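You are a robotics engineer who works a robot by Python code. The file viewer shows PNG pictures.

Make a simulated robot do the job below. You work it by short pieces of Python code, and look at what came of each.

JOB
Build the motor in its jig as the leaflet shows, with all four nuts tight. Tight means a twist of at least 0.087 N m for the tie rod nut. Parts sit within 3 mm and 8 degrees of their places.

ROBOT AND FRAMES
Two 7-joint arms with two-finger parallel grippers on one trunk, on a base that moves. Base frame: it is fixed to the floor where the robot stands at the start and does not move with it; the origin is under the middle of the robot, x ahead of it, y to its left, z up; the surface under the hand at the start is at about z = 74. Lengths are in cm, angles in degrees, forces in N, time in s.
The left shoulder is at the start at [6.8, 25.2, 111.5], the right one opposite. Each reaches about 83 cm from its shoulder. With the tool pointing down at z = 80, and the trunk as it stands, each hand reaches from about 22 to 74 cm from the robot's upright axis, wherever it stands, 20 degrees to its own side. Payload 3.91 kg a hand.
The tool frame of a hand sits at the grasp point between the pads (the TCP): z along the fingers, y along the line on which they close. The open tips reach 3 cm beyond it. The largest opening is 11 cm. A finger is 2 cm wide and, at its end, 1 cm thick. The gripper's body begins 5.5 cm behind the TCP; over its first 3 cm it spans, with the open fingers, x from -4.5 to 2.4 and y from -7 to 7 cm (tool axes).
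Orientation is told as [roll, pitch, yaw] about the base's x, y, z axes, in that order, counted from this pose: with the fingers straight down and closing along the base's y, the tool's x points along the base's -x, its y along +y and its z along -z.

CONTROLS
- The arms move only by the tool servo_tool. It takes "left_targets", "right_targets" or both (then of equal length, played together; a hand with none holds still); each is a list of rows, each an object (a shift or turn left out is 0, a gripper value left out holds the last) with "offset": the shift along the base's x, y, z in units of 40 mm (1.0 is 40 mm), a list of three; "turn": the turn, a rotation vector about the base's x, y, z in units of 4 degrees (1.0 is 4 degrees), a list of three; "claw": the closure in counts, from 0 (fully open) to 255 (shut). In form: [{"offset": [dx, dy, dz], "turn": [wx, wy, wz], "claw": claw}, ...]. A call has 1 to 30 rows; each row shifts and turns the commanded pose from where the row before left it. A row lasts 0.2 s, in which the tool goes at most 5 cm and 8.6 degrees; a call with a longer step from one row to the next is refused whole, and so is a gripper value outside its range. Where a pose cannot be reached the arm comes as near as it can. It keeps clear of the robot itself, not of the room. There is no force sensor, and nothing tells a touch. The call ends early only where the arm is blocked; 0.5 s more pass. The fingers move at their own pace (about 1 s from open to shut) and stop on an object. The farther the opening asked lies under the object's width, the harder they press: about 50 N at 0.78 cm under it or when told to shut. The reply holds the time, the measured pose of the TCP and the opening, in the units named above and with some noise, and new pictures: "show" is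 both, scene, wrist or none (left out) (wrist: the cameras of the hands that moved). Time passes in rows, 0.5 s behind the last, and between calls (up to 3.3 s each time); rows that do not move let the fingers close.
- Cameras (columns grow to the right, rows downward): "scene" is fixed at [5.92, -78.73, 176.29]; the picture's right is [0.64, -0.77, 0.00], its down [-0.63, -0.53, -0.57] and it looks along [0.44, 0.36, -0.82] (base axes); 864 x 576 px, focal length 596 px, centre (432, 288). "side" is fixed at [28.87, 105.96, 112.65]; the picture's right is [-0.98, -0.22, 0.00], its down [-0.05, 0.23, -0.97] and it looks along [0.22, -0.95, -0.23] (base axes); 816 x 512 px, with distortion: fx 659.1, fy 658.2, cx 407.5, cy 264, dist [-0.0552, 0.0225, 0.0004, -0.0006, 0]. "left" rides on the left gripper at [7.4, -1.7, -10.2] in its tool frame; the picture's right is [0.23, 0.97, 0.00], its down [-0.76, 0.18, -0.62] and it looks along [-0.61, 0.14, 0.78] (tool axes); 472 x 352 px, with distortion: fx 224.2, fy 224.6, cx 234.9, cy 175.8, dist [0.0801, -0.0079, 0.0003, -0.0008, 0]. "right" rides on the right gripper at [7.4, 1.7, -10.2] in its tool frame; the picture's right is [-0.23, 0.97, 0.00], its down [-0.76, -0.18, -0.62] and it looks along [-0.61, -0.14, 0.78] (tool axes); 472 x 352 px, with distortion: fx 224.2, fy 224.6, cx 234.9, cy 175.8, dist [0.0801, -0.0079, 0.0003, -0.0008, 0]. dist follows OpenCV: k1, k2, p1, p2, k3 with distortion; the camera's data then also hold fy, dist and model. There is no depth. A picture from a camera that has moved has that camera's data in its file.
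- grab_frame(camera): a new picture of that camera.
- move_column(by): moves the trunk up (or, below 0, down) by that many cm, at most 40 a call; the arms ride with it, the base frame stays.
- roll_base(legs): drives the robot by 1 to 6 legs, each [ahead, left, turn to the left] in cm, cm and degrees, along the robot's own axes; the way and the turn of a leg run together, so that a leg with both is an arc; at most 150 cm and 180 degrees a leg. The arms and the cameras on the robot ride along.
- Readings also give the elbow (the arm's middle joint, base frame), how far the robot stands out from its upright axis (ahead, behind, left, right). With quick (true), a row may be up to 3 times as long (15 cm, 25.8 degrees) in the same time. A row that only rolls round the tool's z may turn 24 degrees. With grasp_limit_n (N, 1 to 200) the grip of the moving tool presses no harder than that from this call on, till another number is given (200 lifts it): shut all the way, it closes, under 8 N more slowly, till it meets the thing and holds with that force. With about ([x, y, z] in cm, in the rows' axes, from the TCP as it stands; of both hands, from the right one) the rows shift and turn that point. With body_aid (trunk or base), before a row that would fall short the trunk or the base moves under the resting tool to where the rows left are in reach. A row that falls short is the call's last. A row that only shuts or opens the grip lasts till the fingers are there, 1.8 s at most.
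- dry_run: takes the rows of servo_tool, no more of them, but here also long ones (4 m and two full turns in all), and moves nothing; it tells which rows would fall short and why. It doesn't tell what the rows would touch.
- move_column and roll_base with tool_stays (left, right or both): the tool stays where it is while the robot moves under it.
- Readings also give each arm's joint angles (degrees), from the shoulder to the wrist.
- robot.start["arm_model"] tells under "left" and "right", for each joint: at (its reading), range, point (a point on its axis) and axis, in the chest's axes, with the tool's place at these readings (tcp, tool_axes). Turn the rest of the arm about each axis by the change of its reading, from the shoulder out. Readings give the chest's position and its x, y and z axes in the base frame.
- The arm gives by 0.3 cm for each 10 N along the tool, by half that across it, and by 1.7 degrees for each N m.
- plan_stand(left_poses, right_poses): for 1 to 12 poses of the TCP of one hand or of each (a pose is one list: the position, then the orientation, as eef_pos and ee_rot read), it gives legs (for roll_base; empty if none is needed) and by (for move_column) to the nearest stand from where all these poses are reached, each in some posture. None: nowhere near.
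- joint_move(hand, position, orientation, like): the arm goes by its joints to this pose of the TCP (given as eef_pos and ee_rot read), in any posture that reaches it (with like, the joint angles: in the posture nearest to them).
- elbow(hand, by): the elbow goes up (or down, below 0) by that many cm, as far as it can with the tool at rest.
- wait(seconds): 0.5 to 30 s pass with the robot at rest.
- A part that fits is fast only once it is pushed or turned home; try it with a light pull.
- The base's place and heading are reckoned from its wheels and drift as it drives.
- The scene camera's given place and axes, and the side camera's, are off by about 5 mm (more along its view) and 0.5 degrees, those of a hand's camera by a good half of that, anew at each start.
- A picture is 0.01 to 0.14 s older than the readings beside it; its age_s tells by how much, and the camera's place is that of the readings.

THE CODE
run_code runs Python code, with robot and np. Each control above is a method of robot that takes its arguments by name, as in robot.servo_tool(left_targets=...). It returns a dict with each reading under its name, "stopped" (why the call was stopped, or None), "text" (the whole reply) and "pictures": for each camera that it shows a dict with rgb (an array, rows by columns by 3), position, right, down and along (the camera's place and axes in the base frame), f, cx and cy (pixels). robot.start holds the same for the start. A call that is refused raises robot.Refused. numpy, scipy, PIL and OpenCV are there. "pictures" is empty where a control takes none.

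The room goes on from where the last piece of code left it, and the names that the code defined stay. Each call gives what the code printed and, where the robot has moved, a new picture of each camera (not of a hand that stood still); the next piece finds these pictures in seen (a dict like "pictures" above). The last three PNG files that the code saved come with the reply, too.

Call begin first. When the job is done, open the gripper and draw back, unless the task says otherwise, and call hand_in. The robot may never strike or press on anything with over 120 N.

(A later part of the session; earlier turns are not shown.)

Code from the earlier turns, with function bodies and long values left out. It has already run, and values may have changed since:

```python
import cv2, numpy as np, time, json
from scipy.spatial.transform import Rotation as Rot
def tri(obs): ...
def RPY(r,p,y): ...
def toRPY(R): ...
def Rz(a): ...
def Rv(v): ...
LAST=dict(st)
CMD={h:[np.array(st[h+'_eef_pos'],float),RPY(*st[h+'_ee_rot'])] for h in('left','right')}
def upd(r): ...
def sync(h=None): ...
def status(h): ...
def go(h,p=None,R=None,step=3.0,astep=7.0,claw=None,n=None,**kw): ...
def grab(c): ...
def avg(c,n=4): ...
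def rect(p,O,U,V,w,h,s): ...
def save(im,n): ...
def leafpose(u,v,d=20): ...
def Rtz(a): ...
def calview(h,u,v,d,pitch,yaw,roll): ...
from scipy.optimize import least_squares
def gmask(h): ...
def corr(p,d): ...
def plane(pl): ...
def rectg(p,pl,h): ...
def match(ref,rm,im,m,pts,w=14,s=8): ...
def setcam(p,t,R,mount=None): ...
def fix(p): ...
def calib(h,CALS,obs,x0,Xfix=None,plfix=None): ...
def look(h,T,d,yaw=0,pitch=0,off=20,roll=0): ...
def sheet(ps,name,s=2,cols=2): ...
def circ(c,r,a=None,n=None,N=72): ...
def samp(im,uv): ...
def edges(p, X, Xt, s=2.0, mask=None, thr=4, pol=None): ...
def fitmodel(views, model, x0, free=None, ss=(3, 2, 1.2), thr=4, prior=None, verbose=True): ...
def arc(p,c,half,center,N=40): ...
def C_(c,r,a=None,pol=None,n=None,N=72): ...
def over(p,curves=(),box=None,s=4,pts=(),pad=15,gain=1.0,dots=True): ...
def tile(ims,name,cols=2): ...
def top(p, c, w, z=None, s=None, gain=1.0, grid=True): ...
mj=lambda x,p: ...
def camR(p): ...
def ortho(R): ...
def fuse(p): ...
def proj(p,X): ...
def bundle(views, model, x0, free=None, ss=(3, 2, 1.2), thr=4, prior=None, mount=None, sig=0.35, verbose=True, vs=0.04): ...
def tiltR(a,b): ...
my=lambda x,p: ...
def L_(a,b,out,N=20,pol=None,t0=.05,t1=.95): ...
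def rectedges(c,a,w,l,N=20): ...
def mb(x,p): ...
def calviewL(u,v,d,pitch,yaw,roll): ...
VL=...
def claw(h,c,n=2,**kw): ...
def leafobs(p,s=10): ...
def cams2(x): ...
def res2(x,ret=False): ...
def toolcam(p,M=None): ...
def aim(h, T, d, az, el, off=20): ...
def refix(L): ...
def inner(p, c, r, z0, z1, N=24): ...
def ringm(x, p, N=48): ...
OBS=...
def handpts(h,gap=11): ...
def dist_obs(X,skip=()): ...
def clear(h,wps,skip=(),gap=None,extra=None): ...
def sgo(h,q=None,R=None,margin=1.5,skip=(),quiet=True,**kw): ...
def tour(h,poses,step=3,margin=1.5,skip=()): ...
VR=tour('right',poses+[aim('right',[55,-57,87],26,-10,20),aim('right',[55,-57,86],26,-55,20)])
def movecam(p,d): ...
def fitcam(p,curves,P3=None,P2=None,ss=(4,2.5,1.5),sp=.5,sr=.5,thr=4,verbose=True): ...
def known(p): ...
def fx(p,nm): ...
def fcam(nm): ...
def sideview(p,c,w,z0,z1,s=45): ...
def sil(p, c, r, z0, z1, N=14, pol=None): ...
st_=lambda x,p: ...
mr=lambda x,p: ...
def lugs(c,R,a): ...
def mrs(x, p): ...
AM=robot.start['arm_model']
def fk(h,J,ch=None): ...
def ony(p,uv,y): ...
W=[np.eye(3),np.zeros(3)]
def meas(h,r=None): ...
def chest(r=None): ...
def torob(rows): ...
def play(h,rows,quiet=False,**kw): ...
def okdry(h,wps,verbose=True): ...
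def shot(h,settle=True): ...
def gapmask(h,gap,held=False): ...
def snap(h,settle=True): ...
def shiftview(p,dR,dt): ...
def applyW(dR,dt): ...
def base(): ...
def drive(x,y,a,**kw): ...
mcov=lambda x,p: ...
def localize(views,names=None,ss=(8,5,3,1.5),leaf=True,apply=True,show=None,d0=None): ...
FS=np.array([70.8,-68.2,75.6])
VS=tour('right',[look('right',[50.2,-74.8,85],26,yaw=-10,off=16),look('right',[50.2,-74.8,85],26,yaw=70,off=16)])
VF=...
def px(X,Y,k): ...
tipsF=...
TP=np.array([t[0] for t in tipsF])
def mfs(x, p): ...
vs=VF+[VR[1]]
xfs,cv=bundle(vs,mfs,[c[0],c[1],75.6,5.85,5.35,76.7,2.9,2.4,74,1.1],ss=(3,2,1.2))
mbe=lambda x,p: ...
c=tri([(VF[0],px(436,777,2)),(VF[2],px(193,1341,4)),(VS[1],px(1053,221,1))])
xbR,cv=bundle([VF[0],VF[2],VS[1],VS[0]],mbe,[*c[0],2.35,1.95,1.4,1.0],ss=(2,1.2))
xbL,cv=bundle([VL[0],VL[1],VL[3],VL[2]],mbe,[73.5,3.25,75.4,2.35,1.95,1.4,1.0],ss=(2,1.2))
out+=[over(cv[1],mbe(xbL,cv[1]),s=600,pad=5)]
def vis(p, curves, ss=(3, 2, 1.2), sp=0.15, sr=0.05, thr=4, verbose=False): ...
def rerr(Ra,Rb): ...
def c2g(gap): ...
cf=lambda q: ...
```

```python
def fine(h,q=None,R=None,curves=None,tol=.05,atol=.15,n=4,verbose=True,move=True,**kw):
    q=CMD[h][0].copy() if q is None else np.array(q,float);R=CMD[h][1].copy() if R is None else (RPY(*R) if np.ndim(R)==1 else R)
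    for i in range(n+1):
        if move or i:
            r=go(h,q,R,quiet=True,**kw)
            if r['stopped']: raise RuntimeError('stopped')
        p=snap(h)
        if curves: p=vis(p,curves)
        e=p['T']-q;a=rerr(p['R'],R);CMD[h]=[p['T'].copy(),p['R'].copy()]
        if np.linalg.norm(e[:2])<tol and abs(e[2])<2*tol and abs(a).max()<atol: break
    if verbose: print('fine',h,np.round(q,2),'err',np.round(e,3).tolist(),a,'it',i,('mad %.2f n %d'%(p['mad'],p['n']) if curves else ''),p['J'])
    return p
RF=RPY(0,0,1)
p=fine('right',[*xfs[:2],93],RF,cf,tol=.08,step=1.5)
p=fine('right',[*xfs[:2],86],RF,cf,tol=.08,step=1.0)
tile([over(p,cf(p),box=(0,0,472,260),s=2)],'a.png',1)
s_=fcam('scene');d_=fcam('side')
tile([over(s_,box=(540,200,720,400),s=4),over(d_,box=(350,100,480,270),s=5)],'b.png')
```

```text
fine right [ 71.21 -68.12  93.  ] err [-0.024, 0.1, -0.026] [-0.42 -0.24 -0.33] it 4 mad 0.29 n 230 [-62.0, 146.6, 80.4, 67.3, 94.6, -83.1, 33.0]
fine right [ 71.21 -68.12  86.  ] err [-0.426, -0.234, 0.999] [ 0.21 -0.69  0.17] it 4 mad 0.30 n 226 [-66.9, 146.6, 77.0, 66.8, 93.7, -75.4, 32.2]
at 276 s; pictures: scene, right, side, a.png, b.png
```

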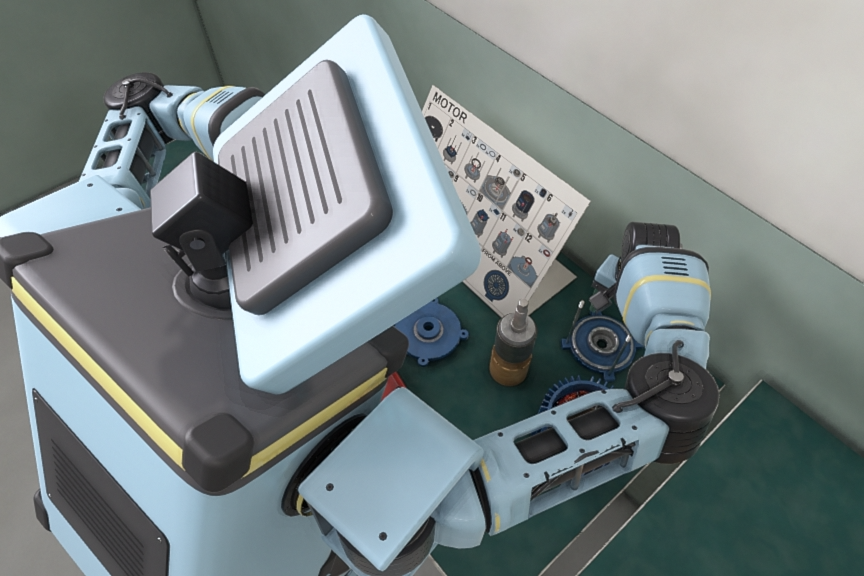

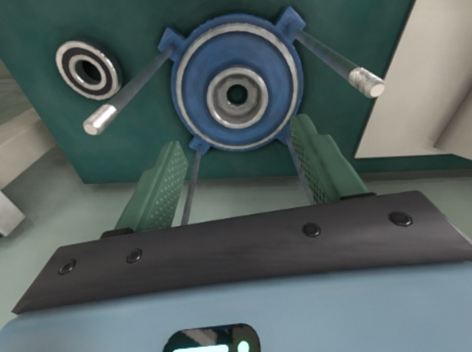

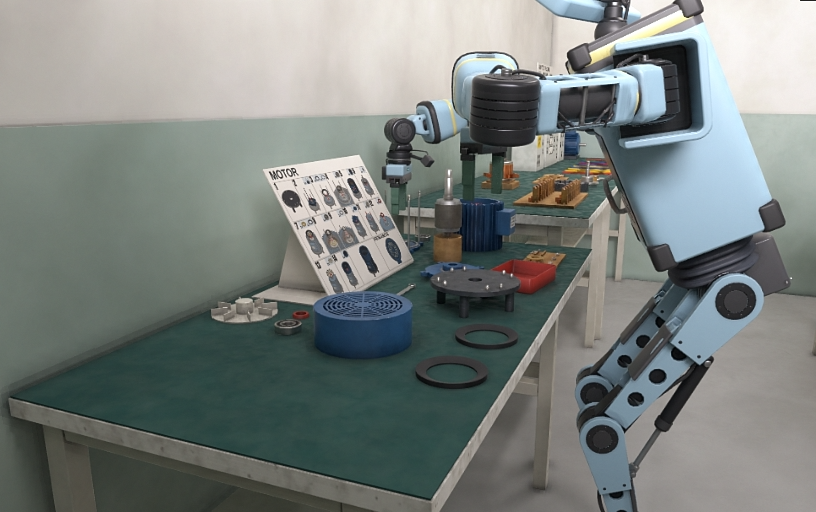

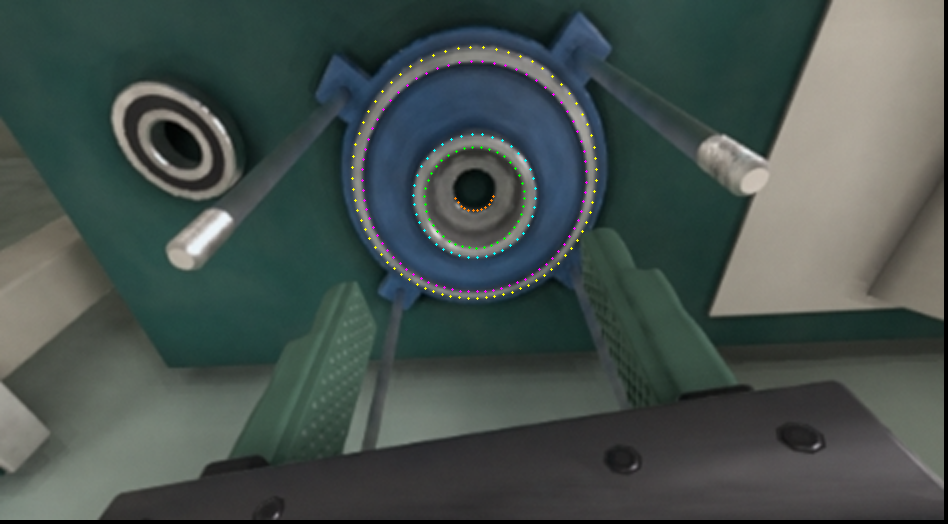

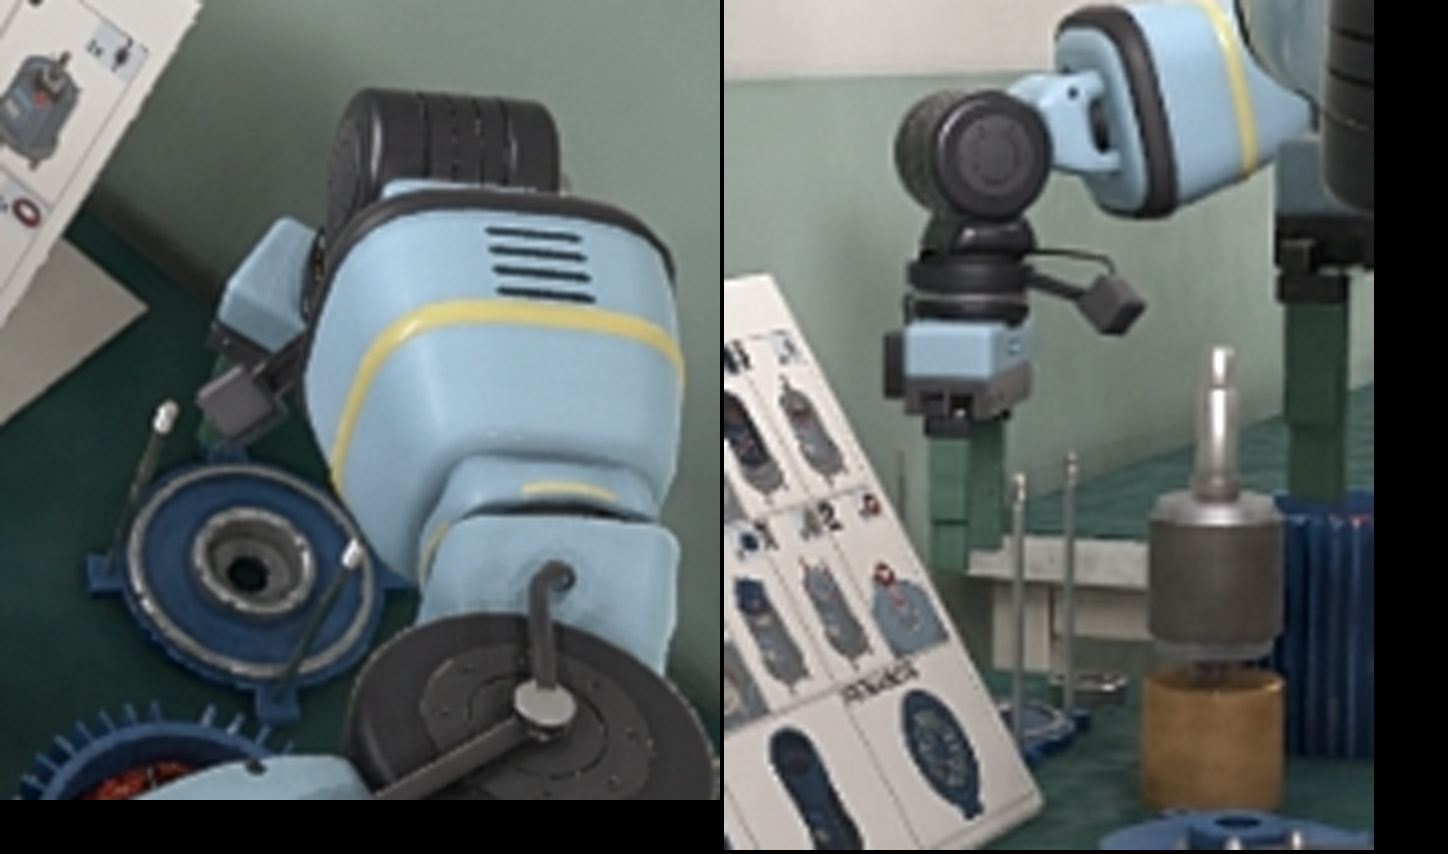

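```python
print(LAST['text'])
for dz in(2,3,4,5):
    r=go('right',CMD['right'][0]+[0,0,dz],step=1.5)
print(r['text'])
```

```text
t: 276.4
left_eef_pos: [42.78, -21.36, 98.46]
left_ee_rot: [0.1, 0.0, -20.2]
left_finger_gap: 11.0
left_joint angles: [106.1, 52.4, -74.4, 137.6, 92.1, -99.8, 64.5]
left_elbow: [37.01, 8.38, 112.25]
right_eef_pos: [70.67, -68.49, 87.17]
right_ee_rot: [0.2, -0.7, 0.9]
right_finger_gap: 7.2
right_joint angles: [-66.9, 146.6, 77.0, 66.8, 93.7, -75.4, 32.2]
right_elbow: [43.96, -82.11, 113.22]
trunk travel left (down, up): [-41.3, 10.1]
robot x, y, heading: [8.74, -41.28, -0.0]
stands out: [67.2, 28.5, 56.8, 48.4]
chest position: [12.64, -41.36, 115.97]
chest axes: [[0.9031, -0.0012, -0.4295], [0.0013, 1.0, 0.0], [0.4295, -0.0006, 0.9031]]
right pos [ 70.74 -68.27  89.15] rpy [ 0.3 -0.8  1. ] gap 7.2 err [-0.05  0.08  0.15] [ 0.1  -0.1   0.13] J [-62.6, 146.6, 72.8, 68.0, 97.5, -74.9, 32.5] t 277.1
right pos [ 70.62 -68.2   92.19] rpy [ 0.3 -0.8  1. ] gap 7.2 err [-0.16  0.15  0.19] [ 0.1  -0.1   0.13] J [-59.7, 146.1, 73.2, 69.0, 98.8, -77.7, 32.7] t 278.0
right pos [ 70.79 -68.16  96.3 ] rpy [ 0.3 -0.8  0.9] gap 7.2 err [0.01 0.19 0.3 ] [ 0.1  -0.1   0.03] J [-55.8, 146.0, 73.6, 69.3, 100.8, -81.3, 32.5] t 279.0
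right pos [ 70.82 -68.39 101.06] rpy [ 0.3 -0.7  1. ] gap 7.2 err [ 0.03 -0.04  0.06] [ 0.1  -0.    0.13] J [-51.2, 146.0, 74.2, 68.6, 103.2, -85.8, 31.7] t 280.3
t: 280.3
left_eef_pos: [42.78, -21.36, 98.46]
left_ee_rot: [0.1, 0.0, -20.2]
left_finger_gap: 11.0
left_joint angles: [105.9, 52.4, -74.5, 137.6, 92.0, -99.7, 64.5]
left_elbow: [36.99, 8.52, 112.04]
right_eef_pos: [70.78, -68.55, 101.06]
right_ee_rot: [0.3, -0.7, 1.0]
right_finger_gap: 7.2
right_joint angles: [-51.2, 146.0, 74.2, 68.6, 103.2, -85.8, 31.7]
right_elbow: [43.13, -82.59, 121.29]
right joints allow a turn about the tool's z of: [140.0, -200.0]
trunk travel left (down, up): [-41.3, 10.1]
robot x, y, heading: [8.74, -41.28, -0.0]
stands out: [67.2, 28.5, 56.8, 48.9]
chest position: [12.52, -41.28, 116.11]
chest axes: [[0.9037, -0.0012, -0.4282], [0.0013, 1.0, 0.0], [0.4282, -0.0006, 0.9037]]
at 280 s; pictures: scene, right, side
```

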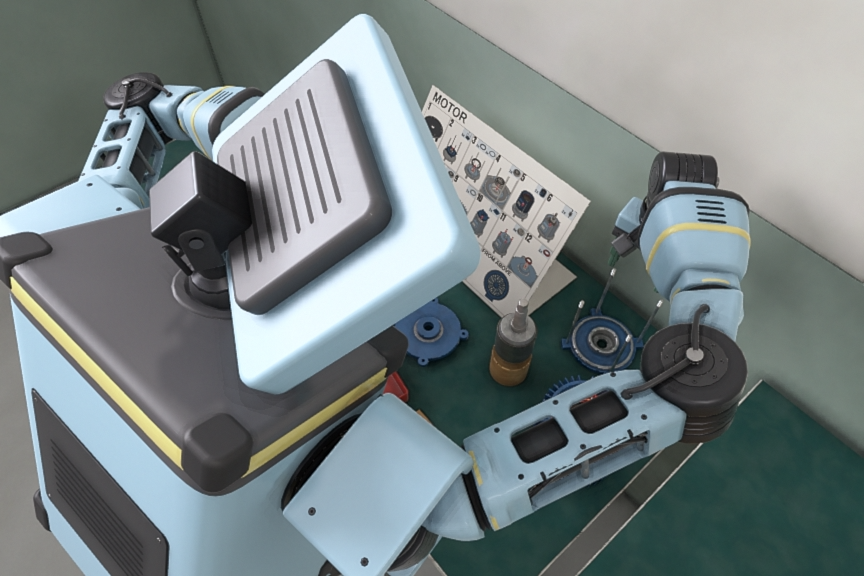

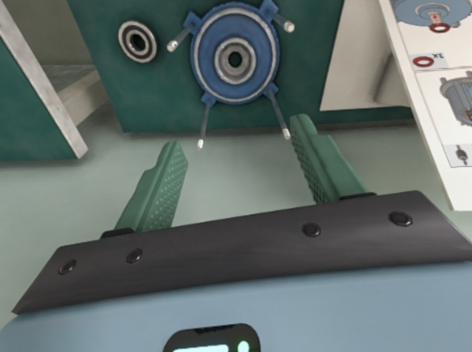

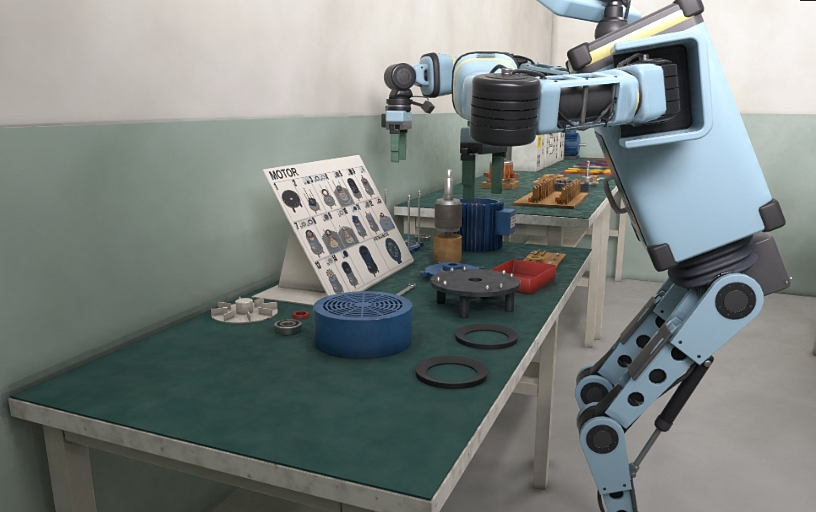

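```python
def limits(h,J=None,m=2.5):
    J=J or LAST[h+'_joint angles'];return [(i+1,j) for i,(j,(a,b)) in enumerate(zip(J,AM[h]['range'])) if j<a+m or j>b-m]
def jmove(h,q,R,like=None):
    R=RPY(*R) if np.ndim(R)==1 else R
    kw={} if like is None else {'like':[float(v) for v in like]}
    r=upd(robot.joint_move(hand=h,position=(W[0].T@(np.array(q,float)-W[1])).tolist(),orientation=toRPY(W[0].T@R).tolist(),**kw));sync(h)
    print(r['stopped']);status(h);return r
sgo('right',[60,-80,105],[0,-5,0])
sgo('right',[47,-92,107],[0,-12,-10],quiet=False);print(LAST['right_elbow'])
J=LAST['right_joint angles']
r=jmove('right',CMD['right'][0],CMD['right'][1],like=[125,180-J[1] if J[1]>90 else J[1],J[0]+J[2]-125,*J[3:]])
print(r['text'])
```

```text
right pos [ 47.05 -91.99 107.1 ] rpy [  0.1 -12.2 -10.6] gap 7.2 err [0.05 0.01 0.1 ] [ 0.06 -0.21 -0.29] J [-31.4, 85.9, 77.3, 115.7, 90.4, -99.0, 31.9] t 283.6
[15.05, -100.23, 115.26]
None
right pos [ 46.96 -92.05 107.03] rpy [ -0.2 -12.  -10.4] gap 7.2 err [0. 0. 0.] [0. 0. 0.] J [-40.3, 86.1, 84.5, 115.8, 90.3, -98.0, 31.8] t 290.2
t: 290.2
left_eef_pos: [42.73, -21.36, 98.41]
left_ee_rot: [0.2, 0.2, -20.2]
left_finger_gap: 11.0
left_joint angles: [104.6, 52.4, -74.9, 137.4, 91.1, -99.5, 64.2]
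left_elbow: [36.82, 8.49, 112.21]
right_eef_pos: [46.81, -92.09, 107.03]
right_ee_rot: [-0.2, -12.0, -10.4]
right_finger_gap: 7.2
right_joint angles: [-40.3, 86.1, 84.5, 115.8, 90.3, -98.0, 31.8]
right_elbow: [14.82, -99.92, 115.81]
trunk travel left (down, up): [-42.1, 9.3]
robot x, y, heading: [8.73, -41.27, -0.0]
stands out: [41.9, 28.3, 56.8, 64.9]
chest position: [12.44, -41.23, 116.53]
chest axes: [[0.9074, -0.0011, -0.4202], [0.0013, 1.0, 0.0], [0.4202, -0.0006, 0.9074]]
at 290 s; pictures: scene, right, side
```

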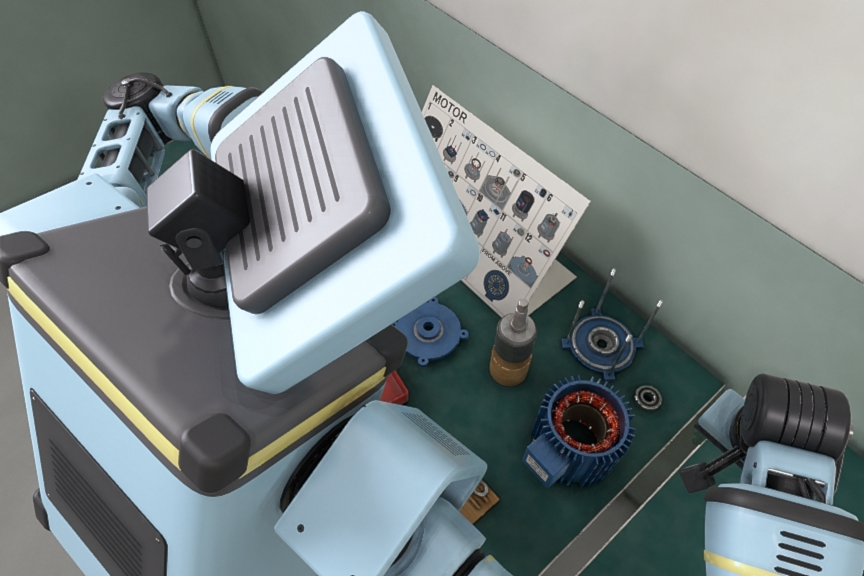

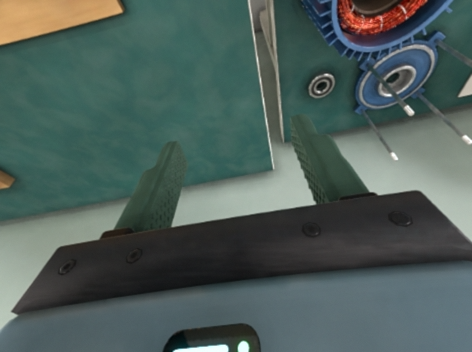

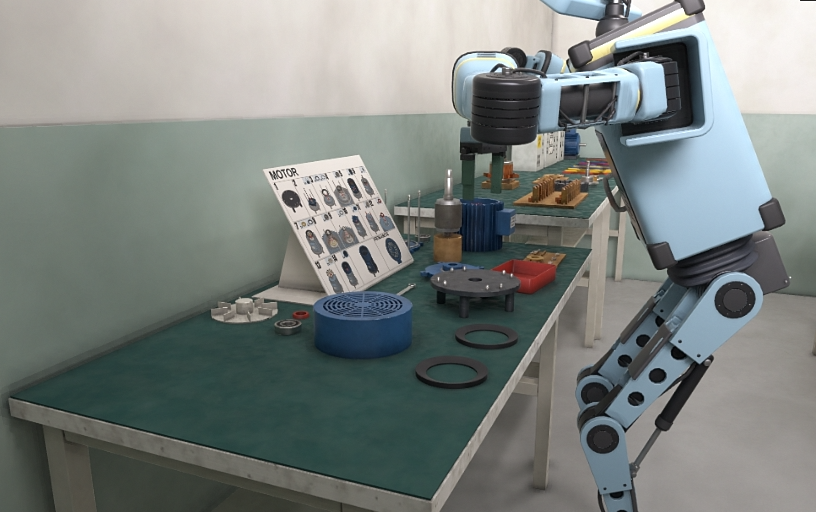

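```python
def ik(h,q,R,J0,ch=None,wj=.002,ez=None):
    R=RPY(*R) if np.ndim(R)==1 else R;lo,hi=np.array(AM[h]['range']).T;J0=np.clip(np.array(J0,float),lo+.1,hi-.1)
    def f(J):
        t,Q,pp=fk(h,J,ch);return np.r_[t-q,rerr(Q,R)*.3,(J-J0)*wj,[] if ez is None else [(pp[3][2]-ez)*.05]]
    s=least_squares(f,J0,bounds=(lo,hi));t,Q,pp=fk(h,s.x,ch)
    return s.x,np.linalg.norm(s.fun[:6]),pp[3]
for q,R in[([55,-80,107],[0,-10,0]),([71.2,-68.1,97],[0,0,1]),([71.2,-68.1,78],[0,0,1])]:
    print(ik('right',q,R,[115,35,-95,90,95,-90,30],ez=114))
J,e,el=ik('right',[55,-80,107],[0,-10,0],[115,35,-95,90,95,-90,30],ez=116)
try: r=jmove('right',[55,-80,107],[0,-10,0],like=J)
except robot.Refused as e: print(e)
```

```text
(array([ 103.32,   69.6 ,  -58.06,  111.51,   87.29, -103.52,   39.74]), np.float64(0.0007829218243104437), array([ 28.38, -96.81, 114.45]))
(array([111.12,  33.13, -82.27,  65.98,  84.82, -93.91,  31.69]), np.float64(0.0006367505047198832), array([ 43.76, -82.15, 114.18]))
(array([ 113.85,   20.84, -133.4 ,   53.1 ,  119.1 ,  -55.76,   22.71]), np.float64(0.004100600069566057), array([ 46.12, -76.24, 113.08]))
None
right pos [ 54.97 -80.03 106.97] rpy [ -0.2 -10.1  -0.3] gap 7.2 err [0. 0. 0.] [0. 0. 0.] J [108.8, 70.8, -66.2, 111.7, 88.5, -100.4, 40.0] t 296.6
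at 297 s; pictures: scene, right, side
```

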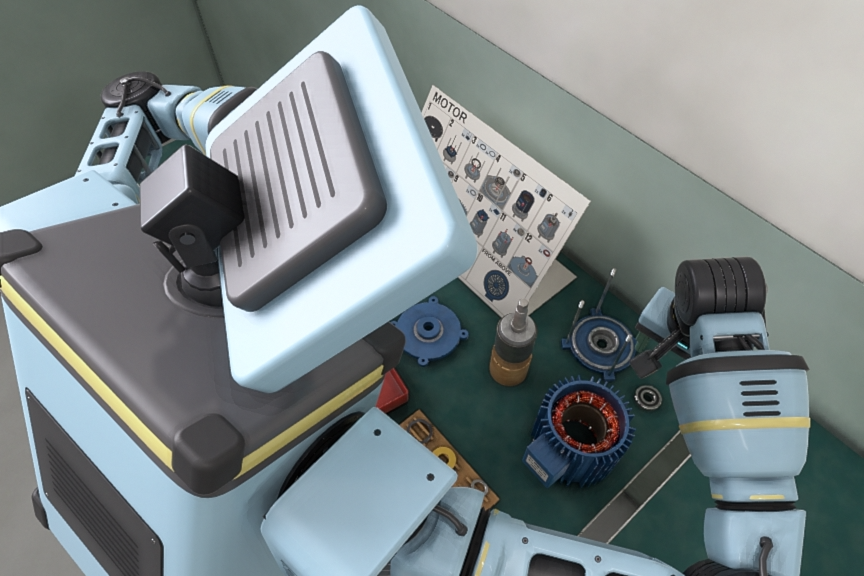

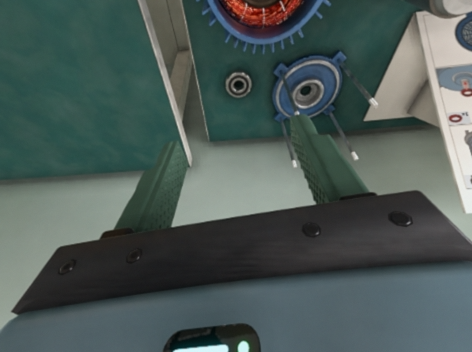

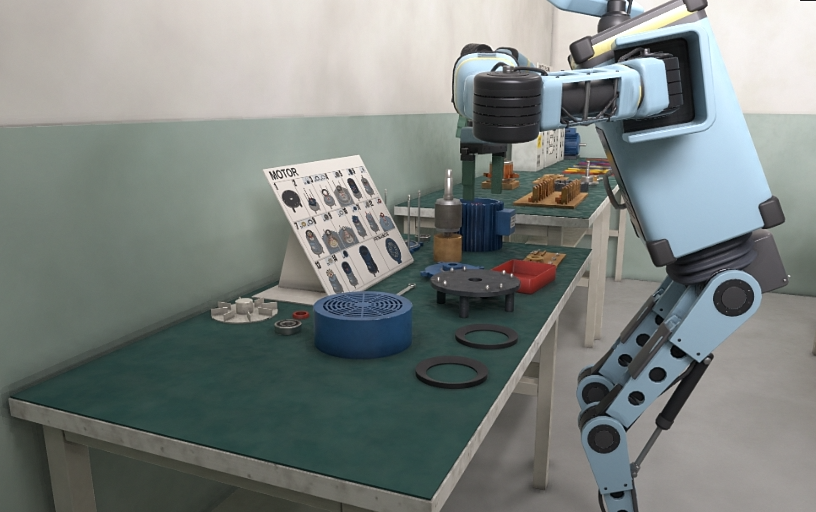

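```python
def fine(h,q=None,R=None,curves=None,tol=.05,atol=.2,n=4,verbose=True,move=True,**kw):
    q=CMD[h][0].copy() if q is None else np.array(q,float);R=CMD[h][1].copy() if R is None else (RPY(*R) if np.ndim(R)==1 else R)
    for i in range(n+1):
        if move or i:
            r=go(h,q,R,quiet=True,**kw)
            if r['stopped']: raise RuntimeError('stopped')
        p=snap(h)
        if curves: p=vis(p,curves)
        e=p['T']-q;a=rerr(p['R'],R);CMD[h]=[p['T'].copy(),p['R'].copy()]
        if np.linalg.norm(e[:2])<tol and abs(e[2])<2*tol and abs(a).max()<atol: break
        if limits(h,m=1.0): print('AT LIMIT',limits(h));break
        if np.linalg.norm(e)>(.6 if i else 1.5): print('LARGE ERROR');break
    if verbose: print('fine',h,np.round(q,2),'err',np.round(e,3).tolist(),a,'it',i,('mad %.2f n %d'%(p['mad'],p['n']) if curves else ''),p['J'],LAST[h+'_elbow'])
    return p
sgo('right',[*xfs[:2],99],RF)
print(okdry('right',[([*xfs[:2],77.8],RF)]))
p=fine('right',[*xfs[:2],93],RF,cf,tol=.1,step=1.5)
p=fine('right',[*xfs[:2],85],RF,cf,tol=.1,step=1.0)
p=fine('right',[*xfs[:2],80],RF,cf,tol=.06,step=.7)
tile([over(p,cf(p),box=(0,0,472,260),s=2)],'a.png',1)
s_=fcam('scene');d_=fcam('side')
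tile([over(s_,box=(540,200,720,400),s=4),over(d_,box=(350,100,480,270),s=5)],'b.png')
```

```text
True
fine right [ 71.21 -68.12  93.  ] err [0.002, -0.041, 0.022] [ 0.09 -0.33  0.33] it 4 mad 0.29 n 232 [103.8, 32.9, -74.5, 66.9, 77.4, -94.3, 31.1] [43.52, -82.07, 110.13]
fine right [ 71.21 -68.12  85.  ] err [-0.008, -0.031, 0.078] [-0.18  0.11 -0.17] it 3 mad 0.29 n 226 [97.1, 30.7, -76.6, 62.1, 74.5, -86.6, 29.4] [43.14, -80.73, 106.89]
fine right [ 71.21 -68.12  80.  ] err [0.007, -0.022, 0.039] [ 0.22  0.09 -0.32] it 4 mad 0.27 n 197 [93.9, 28.7, -78.7, 57.0, 74.2, -80.7, 27.3] [42.86, -79.7, 105.01]
at 316 s; pictures: scene, right, side, a.png, b.png
```

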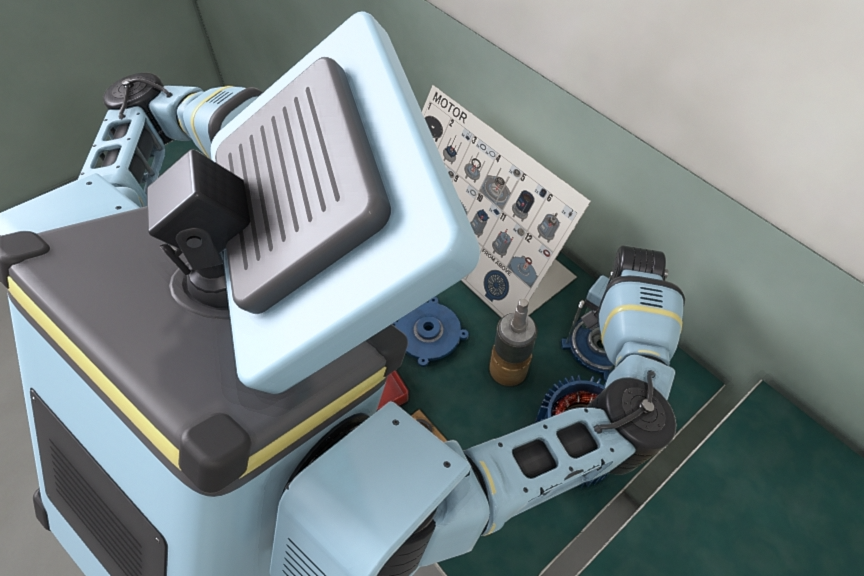

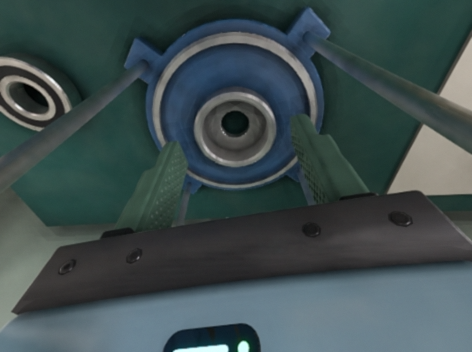

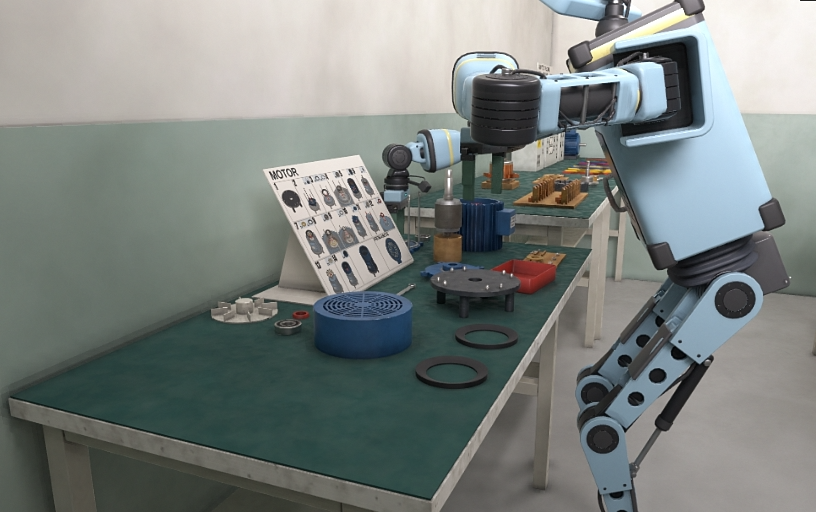

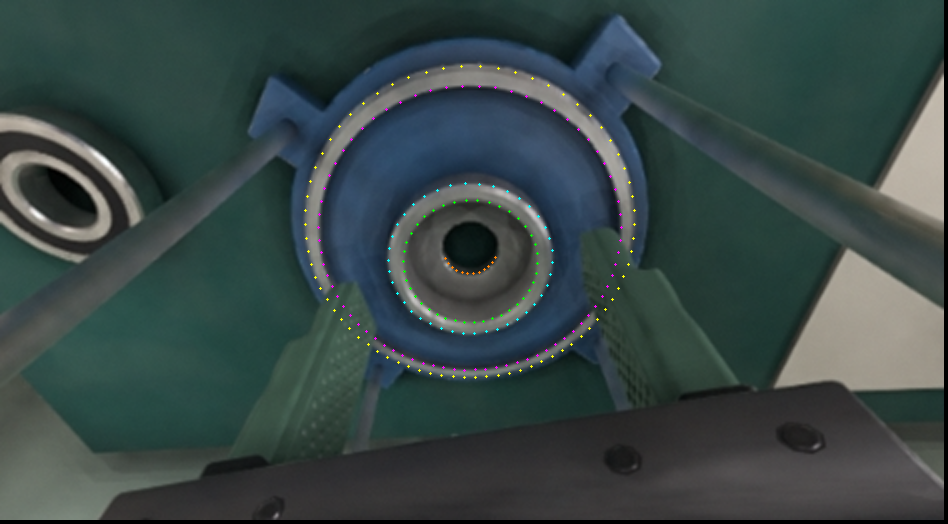

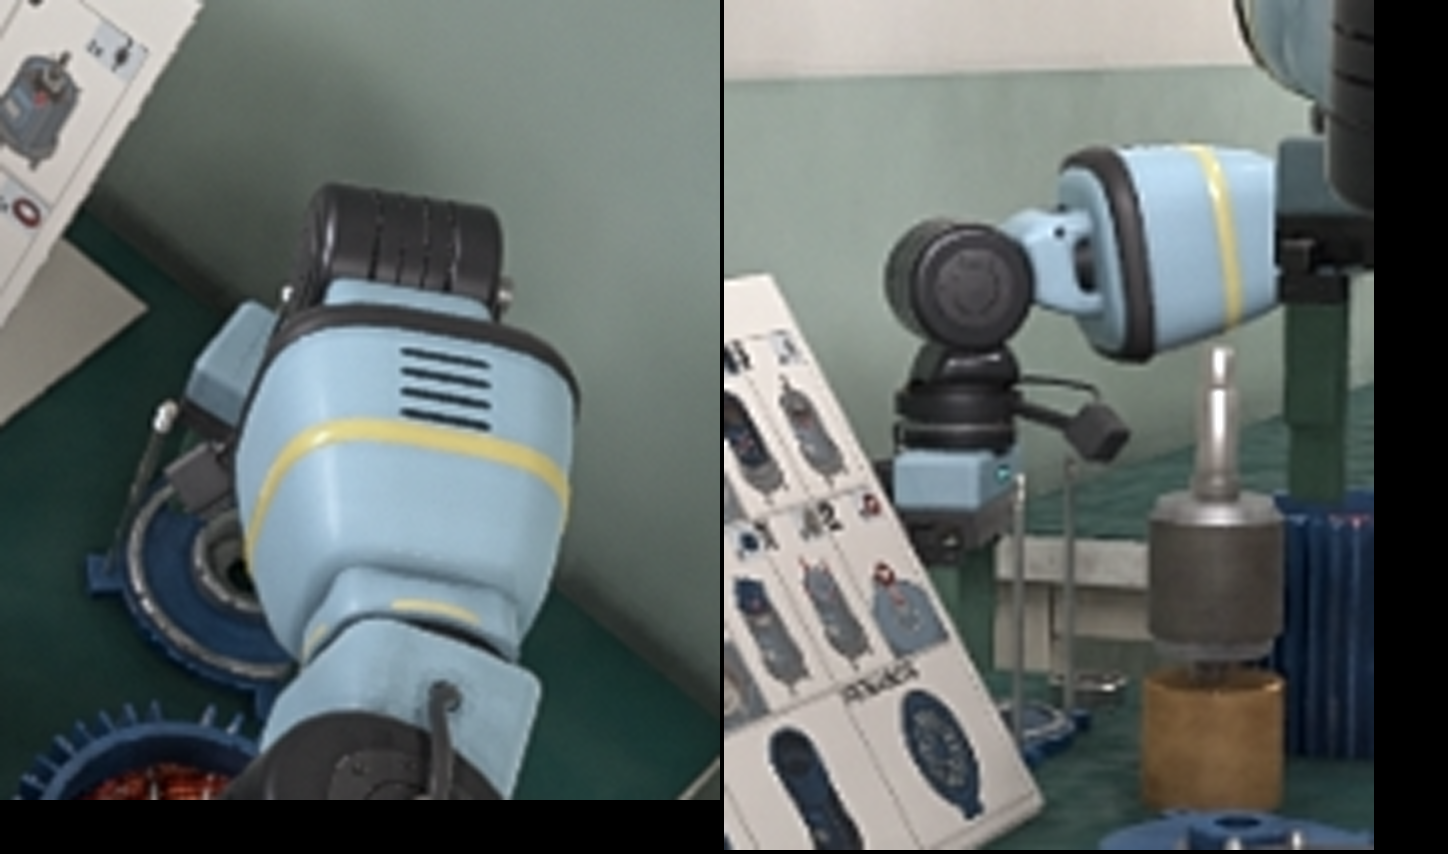

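```python
def fine(h,q=None,R=None,curves=None,tol=.05,atol=.35,n=4,verbose=True,move=True,**kw):
    q=CMD[h][0].copy() if q is None else np.array(q,float);R=CMD[h][1].copy() if R is None else (RPY(*R) if np.ndim(R)==1 else R)
    for i in range(n+1):
        if move or i:
            r=go(h,q,R,quiet=True,**kw)
            if r['stopped']: raise RuntimeError('stopped')
        p=snap(h)
        if curves: p=vis(p,curves)
        e=p['T']-q;a=rerr(p['R'],R)
        done=np.linalg.norm(e[:2])<tol and abs(e[2])<2*tol and abs(a).max()<atol
        CMD[h]=[q+e*(1 if done or np.linalg.norm(e)>.15 else .7),Rv(a*np.where(abs(a)>.6,.8,np.where(abs(a)>.2,.45,0)))@R]
        if done: break
        if limits(h,m=1.0): print('AT LIMIT',limits(h));break
        if np.linalg.norm(e)>(.6 if i else 1.5): print('LARGE ERROR');break
    if verbose: print('fine',h,np.round(q,2),'err',np.round(e,3).tolist(),a,'it',i,('mad %.2f n %d'%(p['mad'],p['n']) if curves else ''),p['J'],LAST[h+'_elbow'])
    return p
def probe(h,zmin,step=.15,thr=.2,curves=None,verbose=True):
    # steps down till the hand stays behind its aim
    log=[]
    while CMD[h][0][2]>zmin+1e-6:
        dz=min(step,CMD[h][0][2]-zmin)
        r=go(h,CMD[h][0]-[0,0,dz],quiet=True)
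        p=snap(h,False)
        if curves: p=vis(p,curves)
        e=p['T']-CMD[h][0];log.append((CMD[h][0][2],*e))
        if verbose: print('  z cmd %.2f meas %.2f'%(CMD[h][0][2],p['T'][2]),np.round(e,2),rerr(p['R'],CMD[h][1]))
        if e[2]>thr or r['stopped']: return p,True
    return p,False
p=fine('right',[*xfs[:2],78.4],RF,cf,tol=.06,step=.5)
p,hit=probe('right',77.1,.15,.22)
```

```text
fine right [ 71.21 -68.12  78.4 ] err [-0.036, 0.041, 0.0] [0.27 0.08 0.18] it 0 mad 0.32 n 191 [92.6, 27.7, -78.8, 55.1, 73.6, -79.1, 26.0] [43.13, -79.5, 104.61]
  z cmd 78.25 meas 78.37 [-0.08 -0.15  0.12] [0.05 0.11 0.19]
  z cmd 78.10 meas 78.22 [-0.02 -0.1   0.12] [0.08 0.08 0.2 ]
  z cmd 77.95 meas 78.19 [-0.   -0.06  0.24] [0.08 0.11 0.19]
at 320 s; pictures: scene, right, side
```

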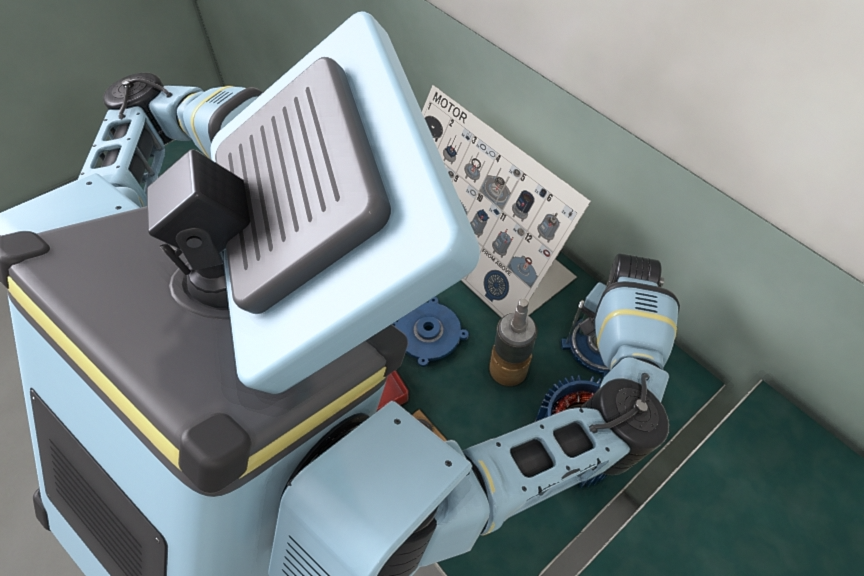

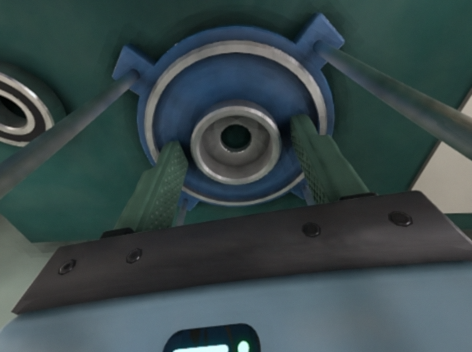

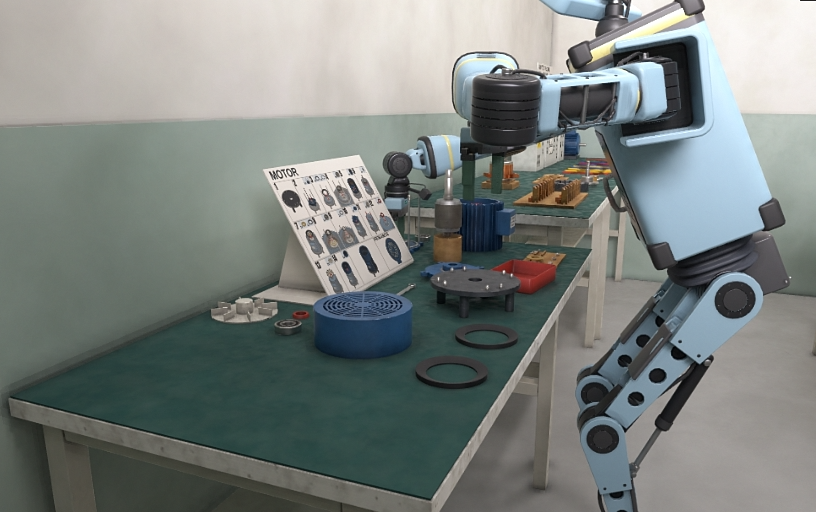

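```python
p,hit=probe('right',77.0,.15,.45)
```

```text
z cmd 77.80 meas 78.00 [-0.11 -0.14  0.2 ] [0.02 0.18 0.23]
  z cmd 77.65 meas 77.99 [-0.11 -0.14  0.33] [-0.08  0.15  0.22]
  z cmd 77.50 meas 77.98 [-0.08 -0.09  0.48] [-0.19  0.03  0.21]
at 321 s; pictures: scene, side
```

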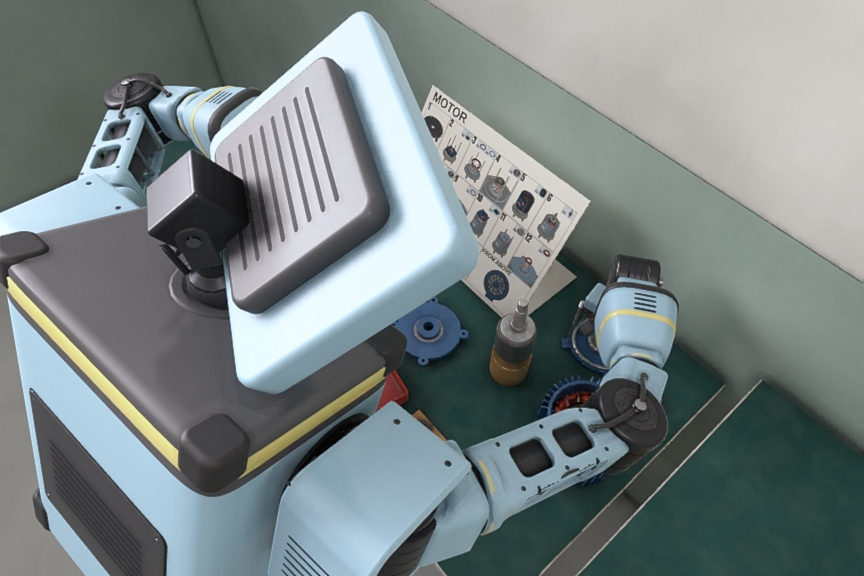

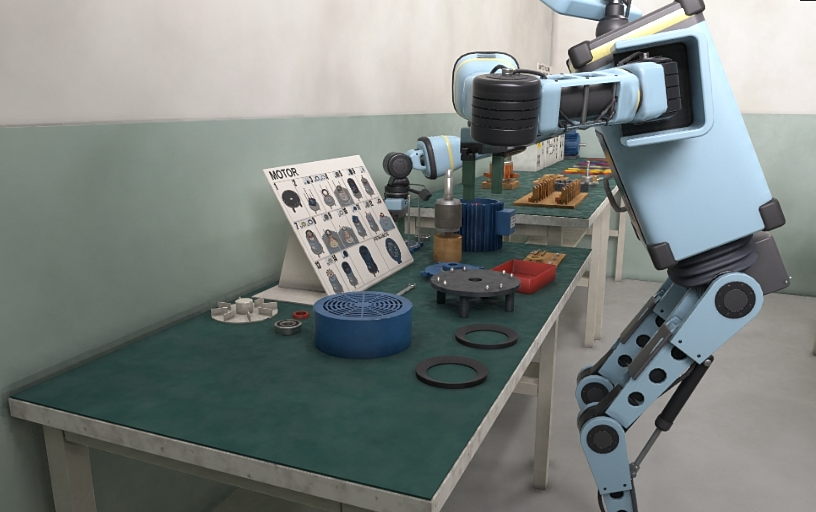

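```python
go('right',CMD['right'][0]+[.04,.06,.5],quiet=True)
p=vis(snap('right'),cf,verbose=True);print(p['T'],rerr(p['R'],RF))
print(claw('right',c2g(6.1),1));print(claw('right',255,3,grasp_limit_n=45))
p0=vis(snap('right'),cf,verbose=True);print(p0['T'])
go('right',CMD['right'][0]+[0,0,1.5],step=.4)
p1=snap('right')
def held(p,model,x0,free=None,ss=(3,2,1.2),sig=(.3,.3,.1,2,2,2),verbose=True,thr=4):
    # model(q) gives curves in the part's frame; x0=(t,R) of the part in the tool frame
    tc=toolcam(p);t0,R0_=x0;d=np.zeros(6)
    def cam(d):
        Rp=R0_@Rv(d[3:]);tp=t0+d[:3];q=dict(tc);q['position']=Rp.T@(tc['position']-tp);q['right'],q['down'],q['along']=(Rp.T@camR(tc)).T;return q,(tp,Rp)
    for s in ss:
        q=cam(d)[0];cv=model(q);E=[edges(q,X,Xo,s,thr=thr,pol=pol) for X,Xo,pol in cv]
        def res(d,raw=False):
            q=cam(d)[0];e=np.concatenate([((proj(q,X[i]).reshape(-1,2)-e)*nn).sum(1) for (X,Xo,pol),(i,e,nn) in zip(cv,E) if len(i)])
            if raw: return e
            c=max(.25,s/8);return np.r_[np.sign(e)*np.sqrt(np.log1p((e/c)**2))*c/.35,d/np.array(sig)]
        d=least_squares(res,d).x
    q,x=cam(d);e=res(d,True)
    if verbose: print('held t',np.round(x[0],3).tolist(),'rot vs nominal',np.round(d[3:],2),'n',len(e),'mad',round(np.median(abs(e))*1.48,2))
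    return x,q
# the shield's own frame: origin under its centre, lugs on the axes
ZT=73.9
def m_fs(q):
    o=mfs([0,0,xfs[2]-ZT,xfs[3],xfs[4],xfs[5]-ZT,xfs[6],xfs[7],xfs[8]-ZT,xfs[9]],q)[:4]
    for k in range(4):
        c=Rz(90*k)@[6.95,0,0]
        if (q['position']-c)@c>0:
            for sg in(-1,1): o.append(L_(Rz(90*k)@[6.6,.9*sg,1.0],Rz(90*k)@[7.85,.9*sg,1.0],Rz(90*k)@[0,sg,0],6))
            o+=sil(q,c,.27,2,9,12)
    return o
def intool(p,c,Rw): return (p['R'].T@(np.array(c,float)-p['T']),p['R'].T@Rw)
G0=intool(p0,[*xfs[:2],ZT],Rz(41));print(G0[0])
Ga,qa=held(p0,m_fs,G0);Gb,qb=held(p1,m_fs,G0)
tile([over(qa,m_fs(qa),box=(0,0,472,230),s=3),over(qb,m_fs(qb),box=(0,0,472,230),s=3)],'a.png',1)
```

```text
vis d [0.047, -0.015, -0.172, -0.003, -0.023, 0.0] n 193 mad 0.29
[ 71.12 -68.13  78.01] [0.1  0.06 0.21]
6.11
5.75
vis d [0.05, -0.011, -0.172, 0.001, -0.021, -0.0] n 173 mad 0.27
[ 71.13 -68.14  78.01]
right pos [ 71.09 -68.17  79.63] rpy [0.1 0.2 1. ] gap 5.75 err [-0.12 -0.15  0.13] [-0.02  0.2   0.29] J [93.3, 28.5, -78.1, 56.9, 73.3, -80.7, 26.8] t 325.6
[-0.09  0.02  4.11]
held t [-0.071, 0.022, 4.092] rot vs nominal [0.32 0.12 0.2 ] n 166 mad 0.29
held t [-0.073, 0.02, 4.095] rot vs nominal [0.24 0.16 0.09] n 167 mad 0.27
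at 326 s; pictures: scene, right, side, a.png
```

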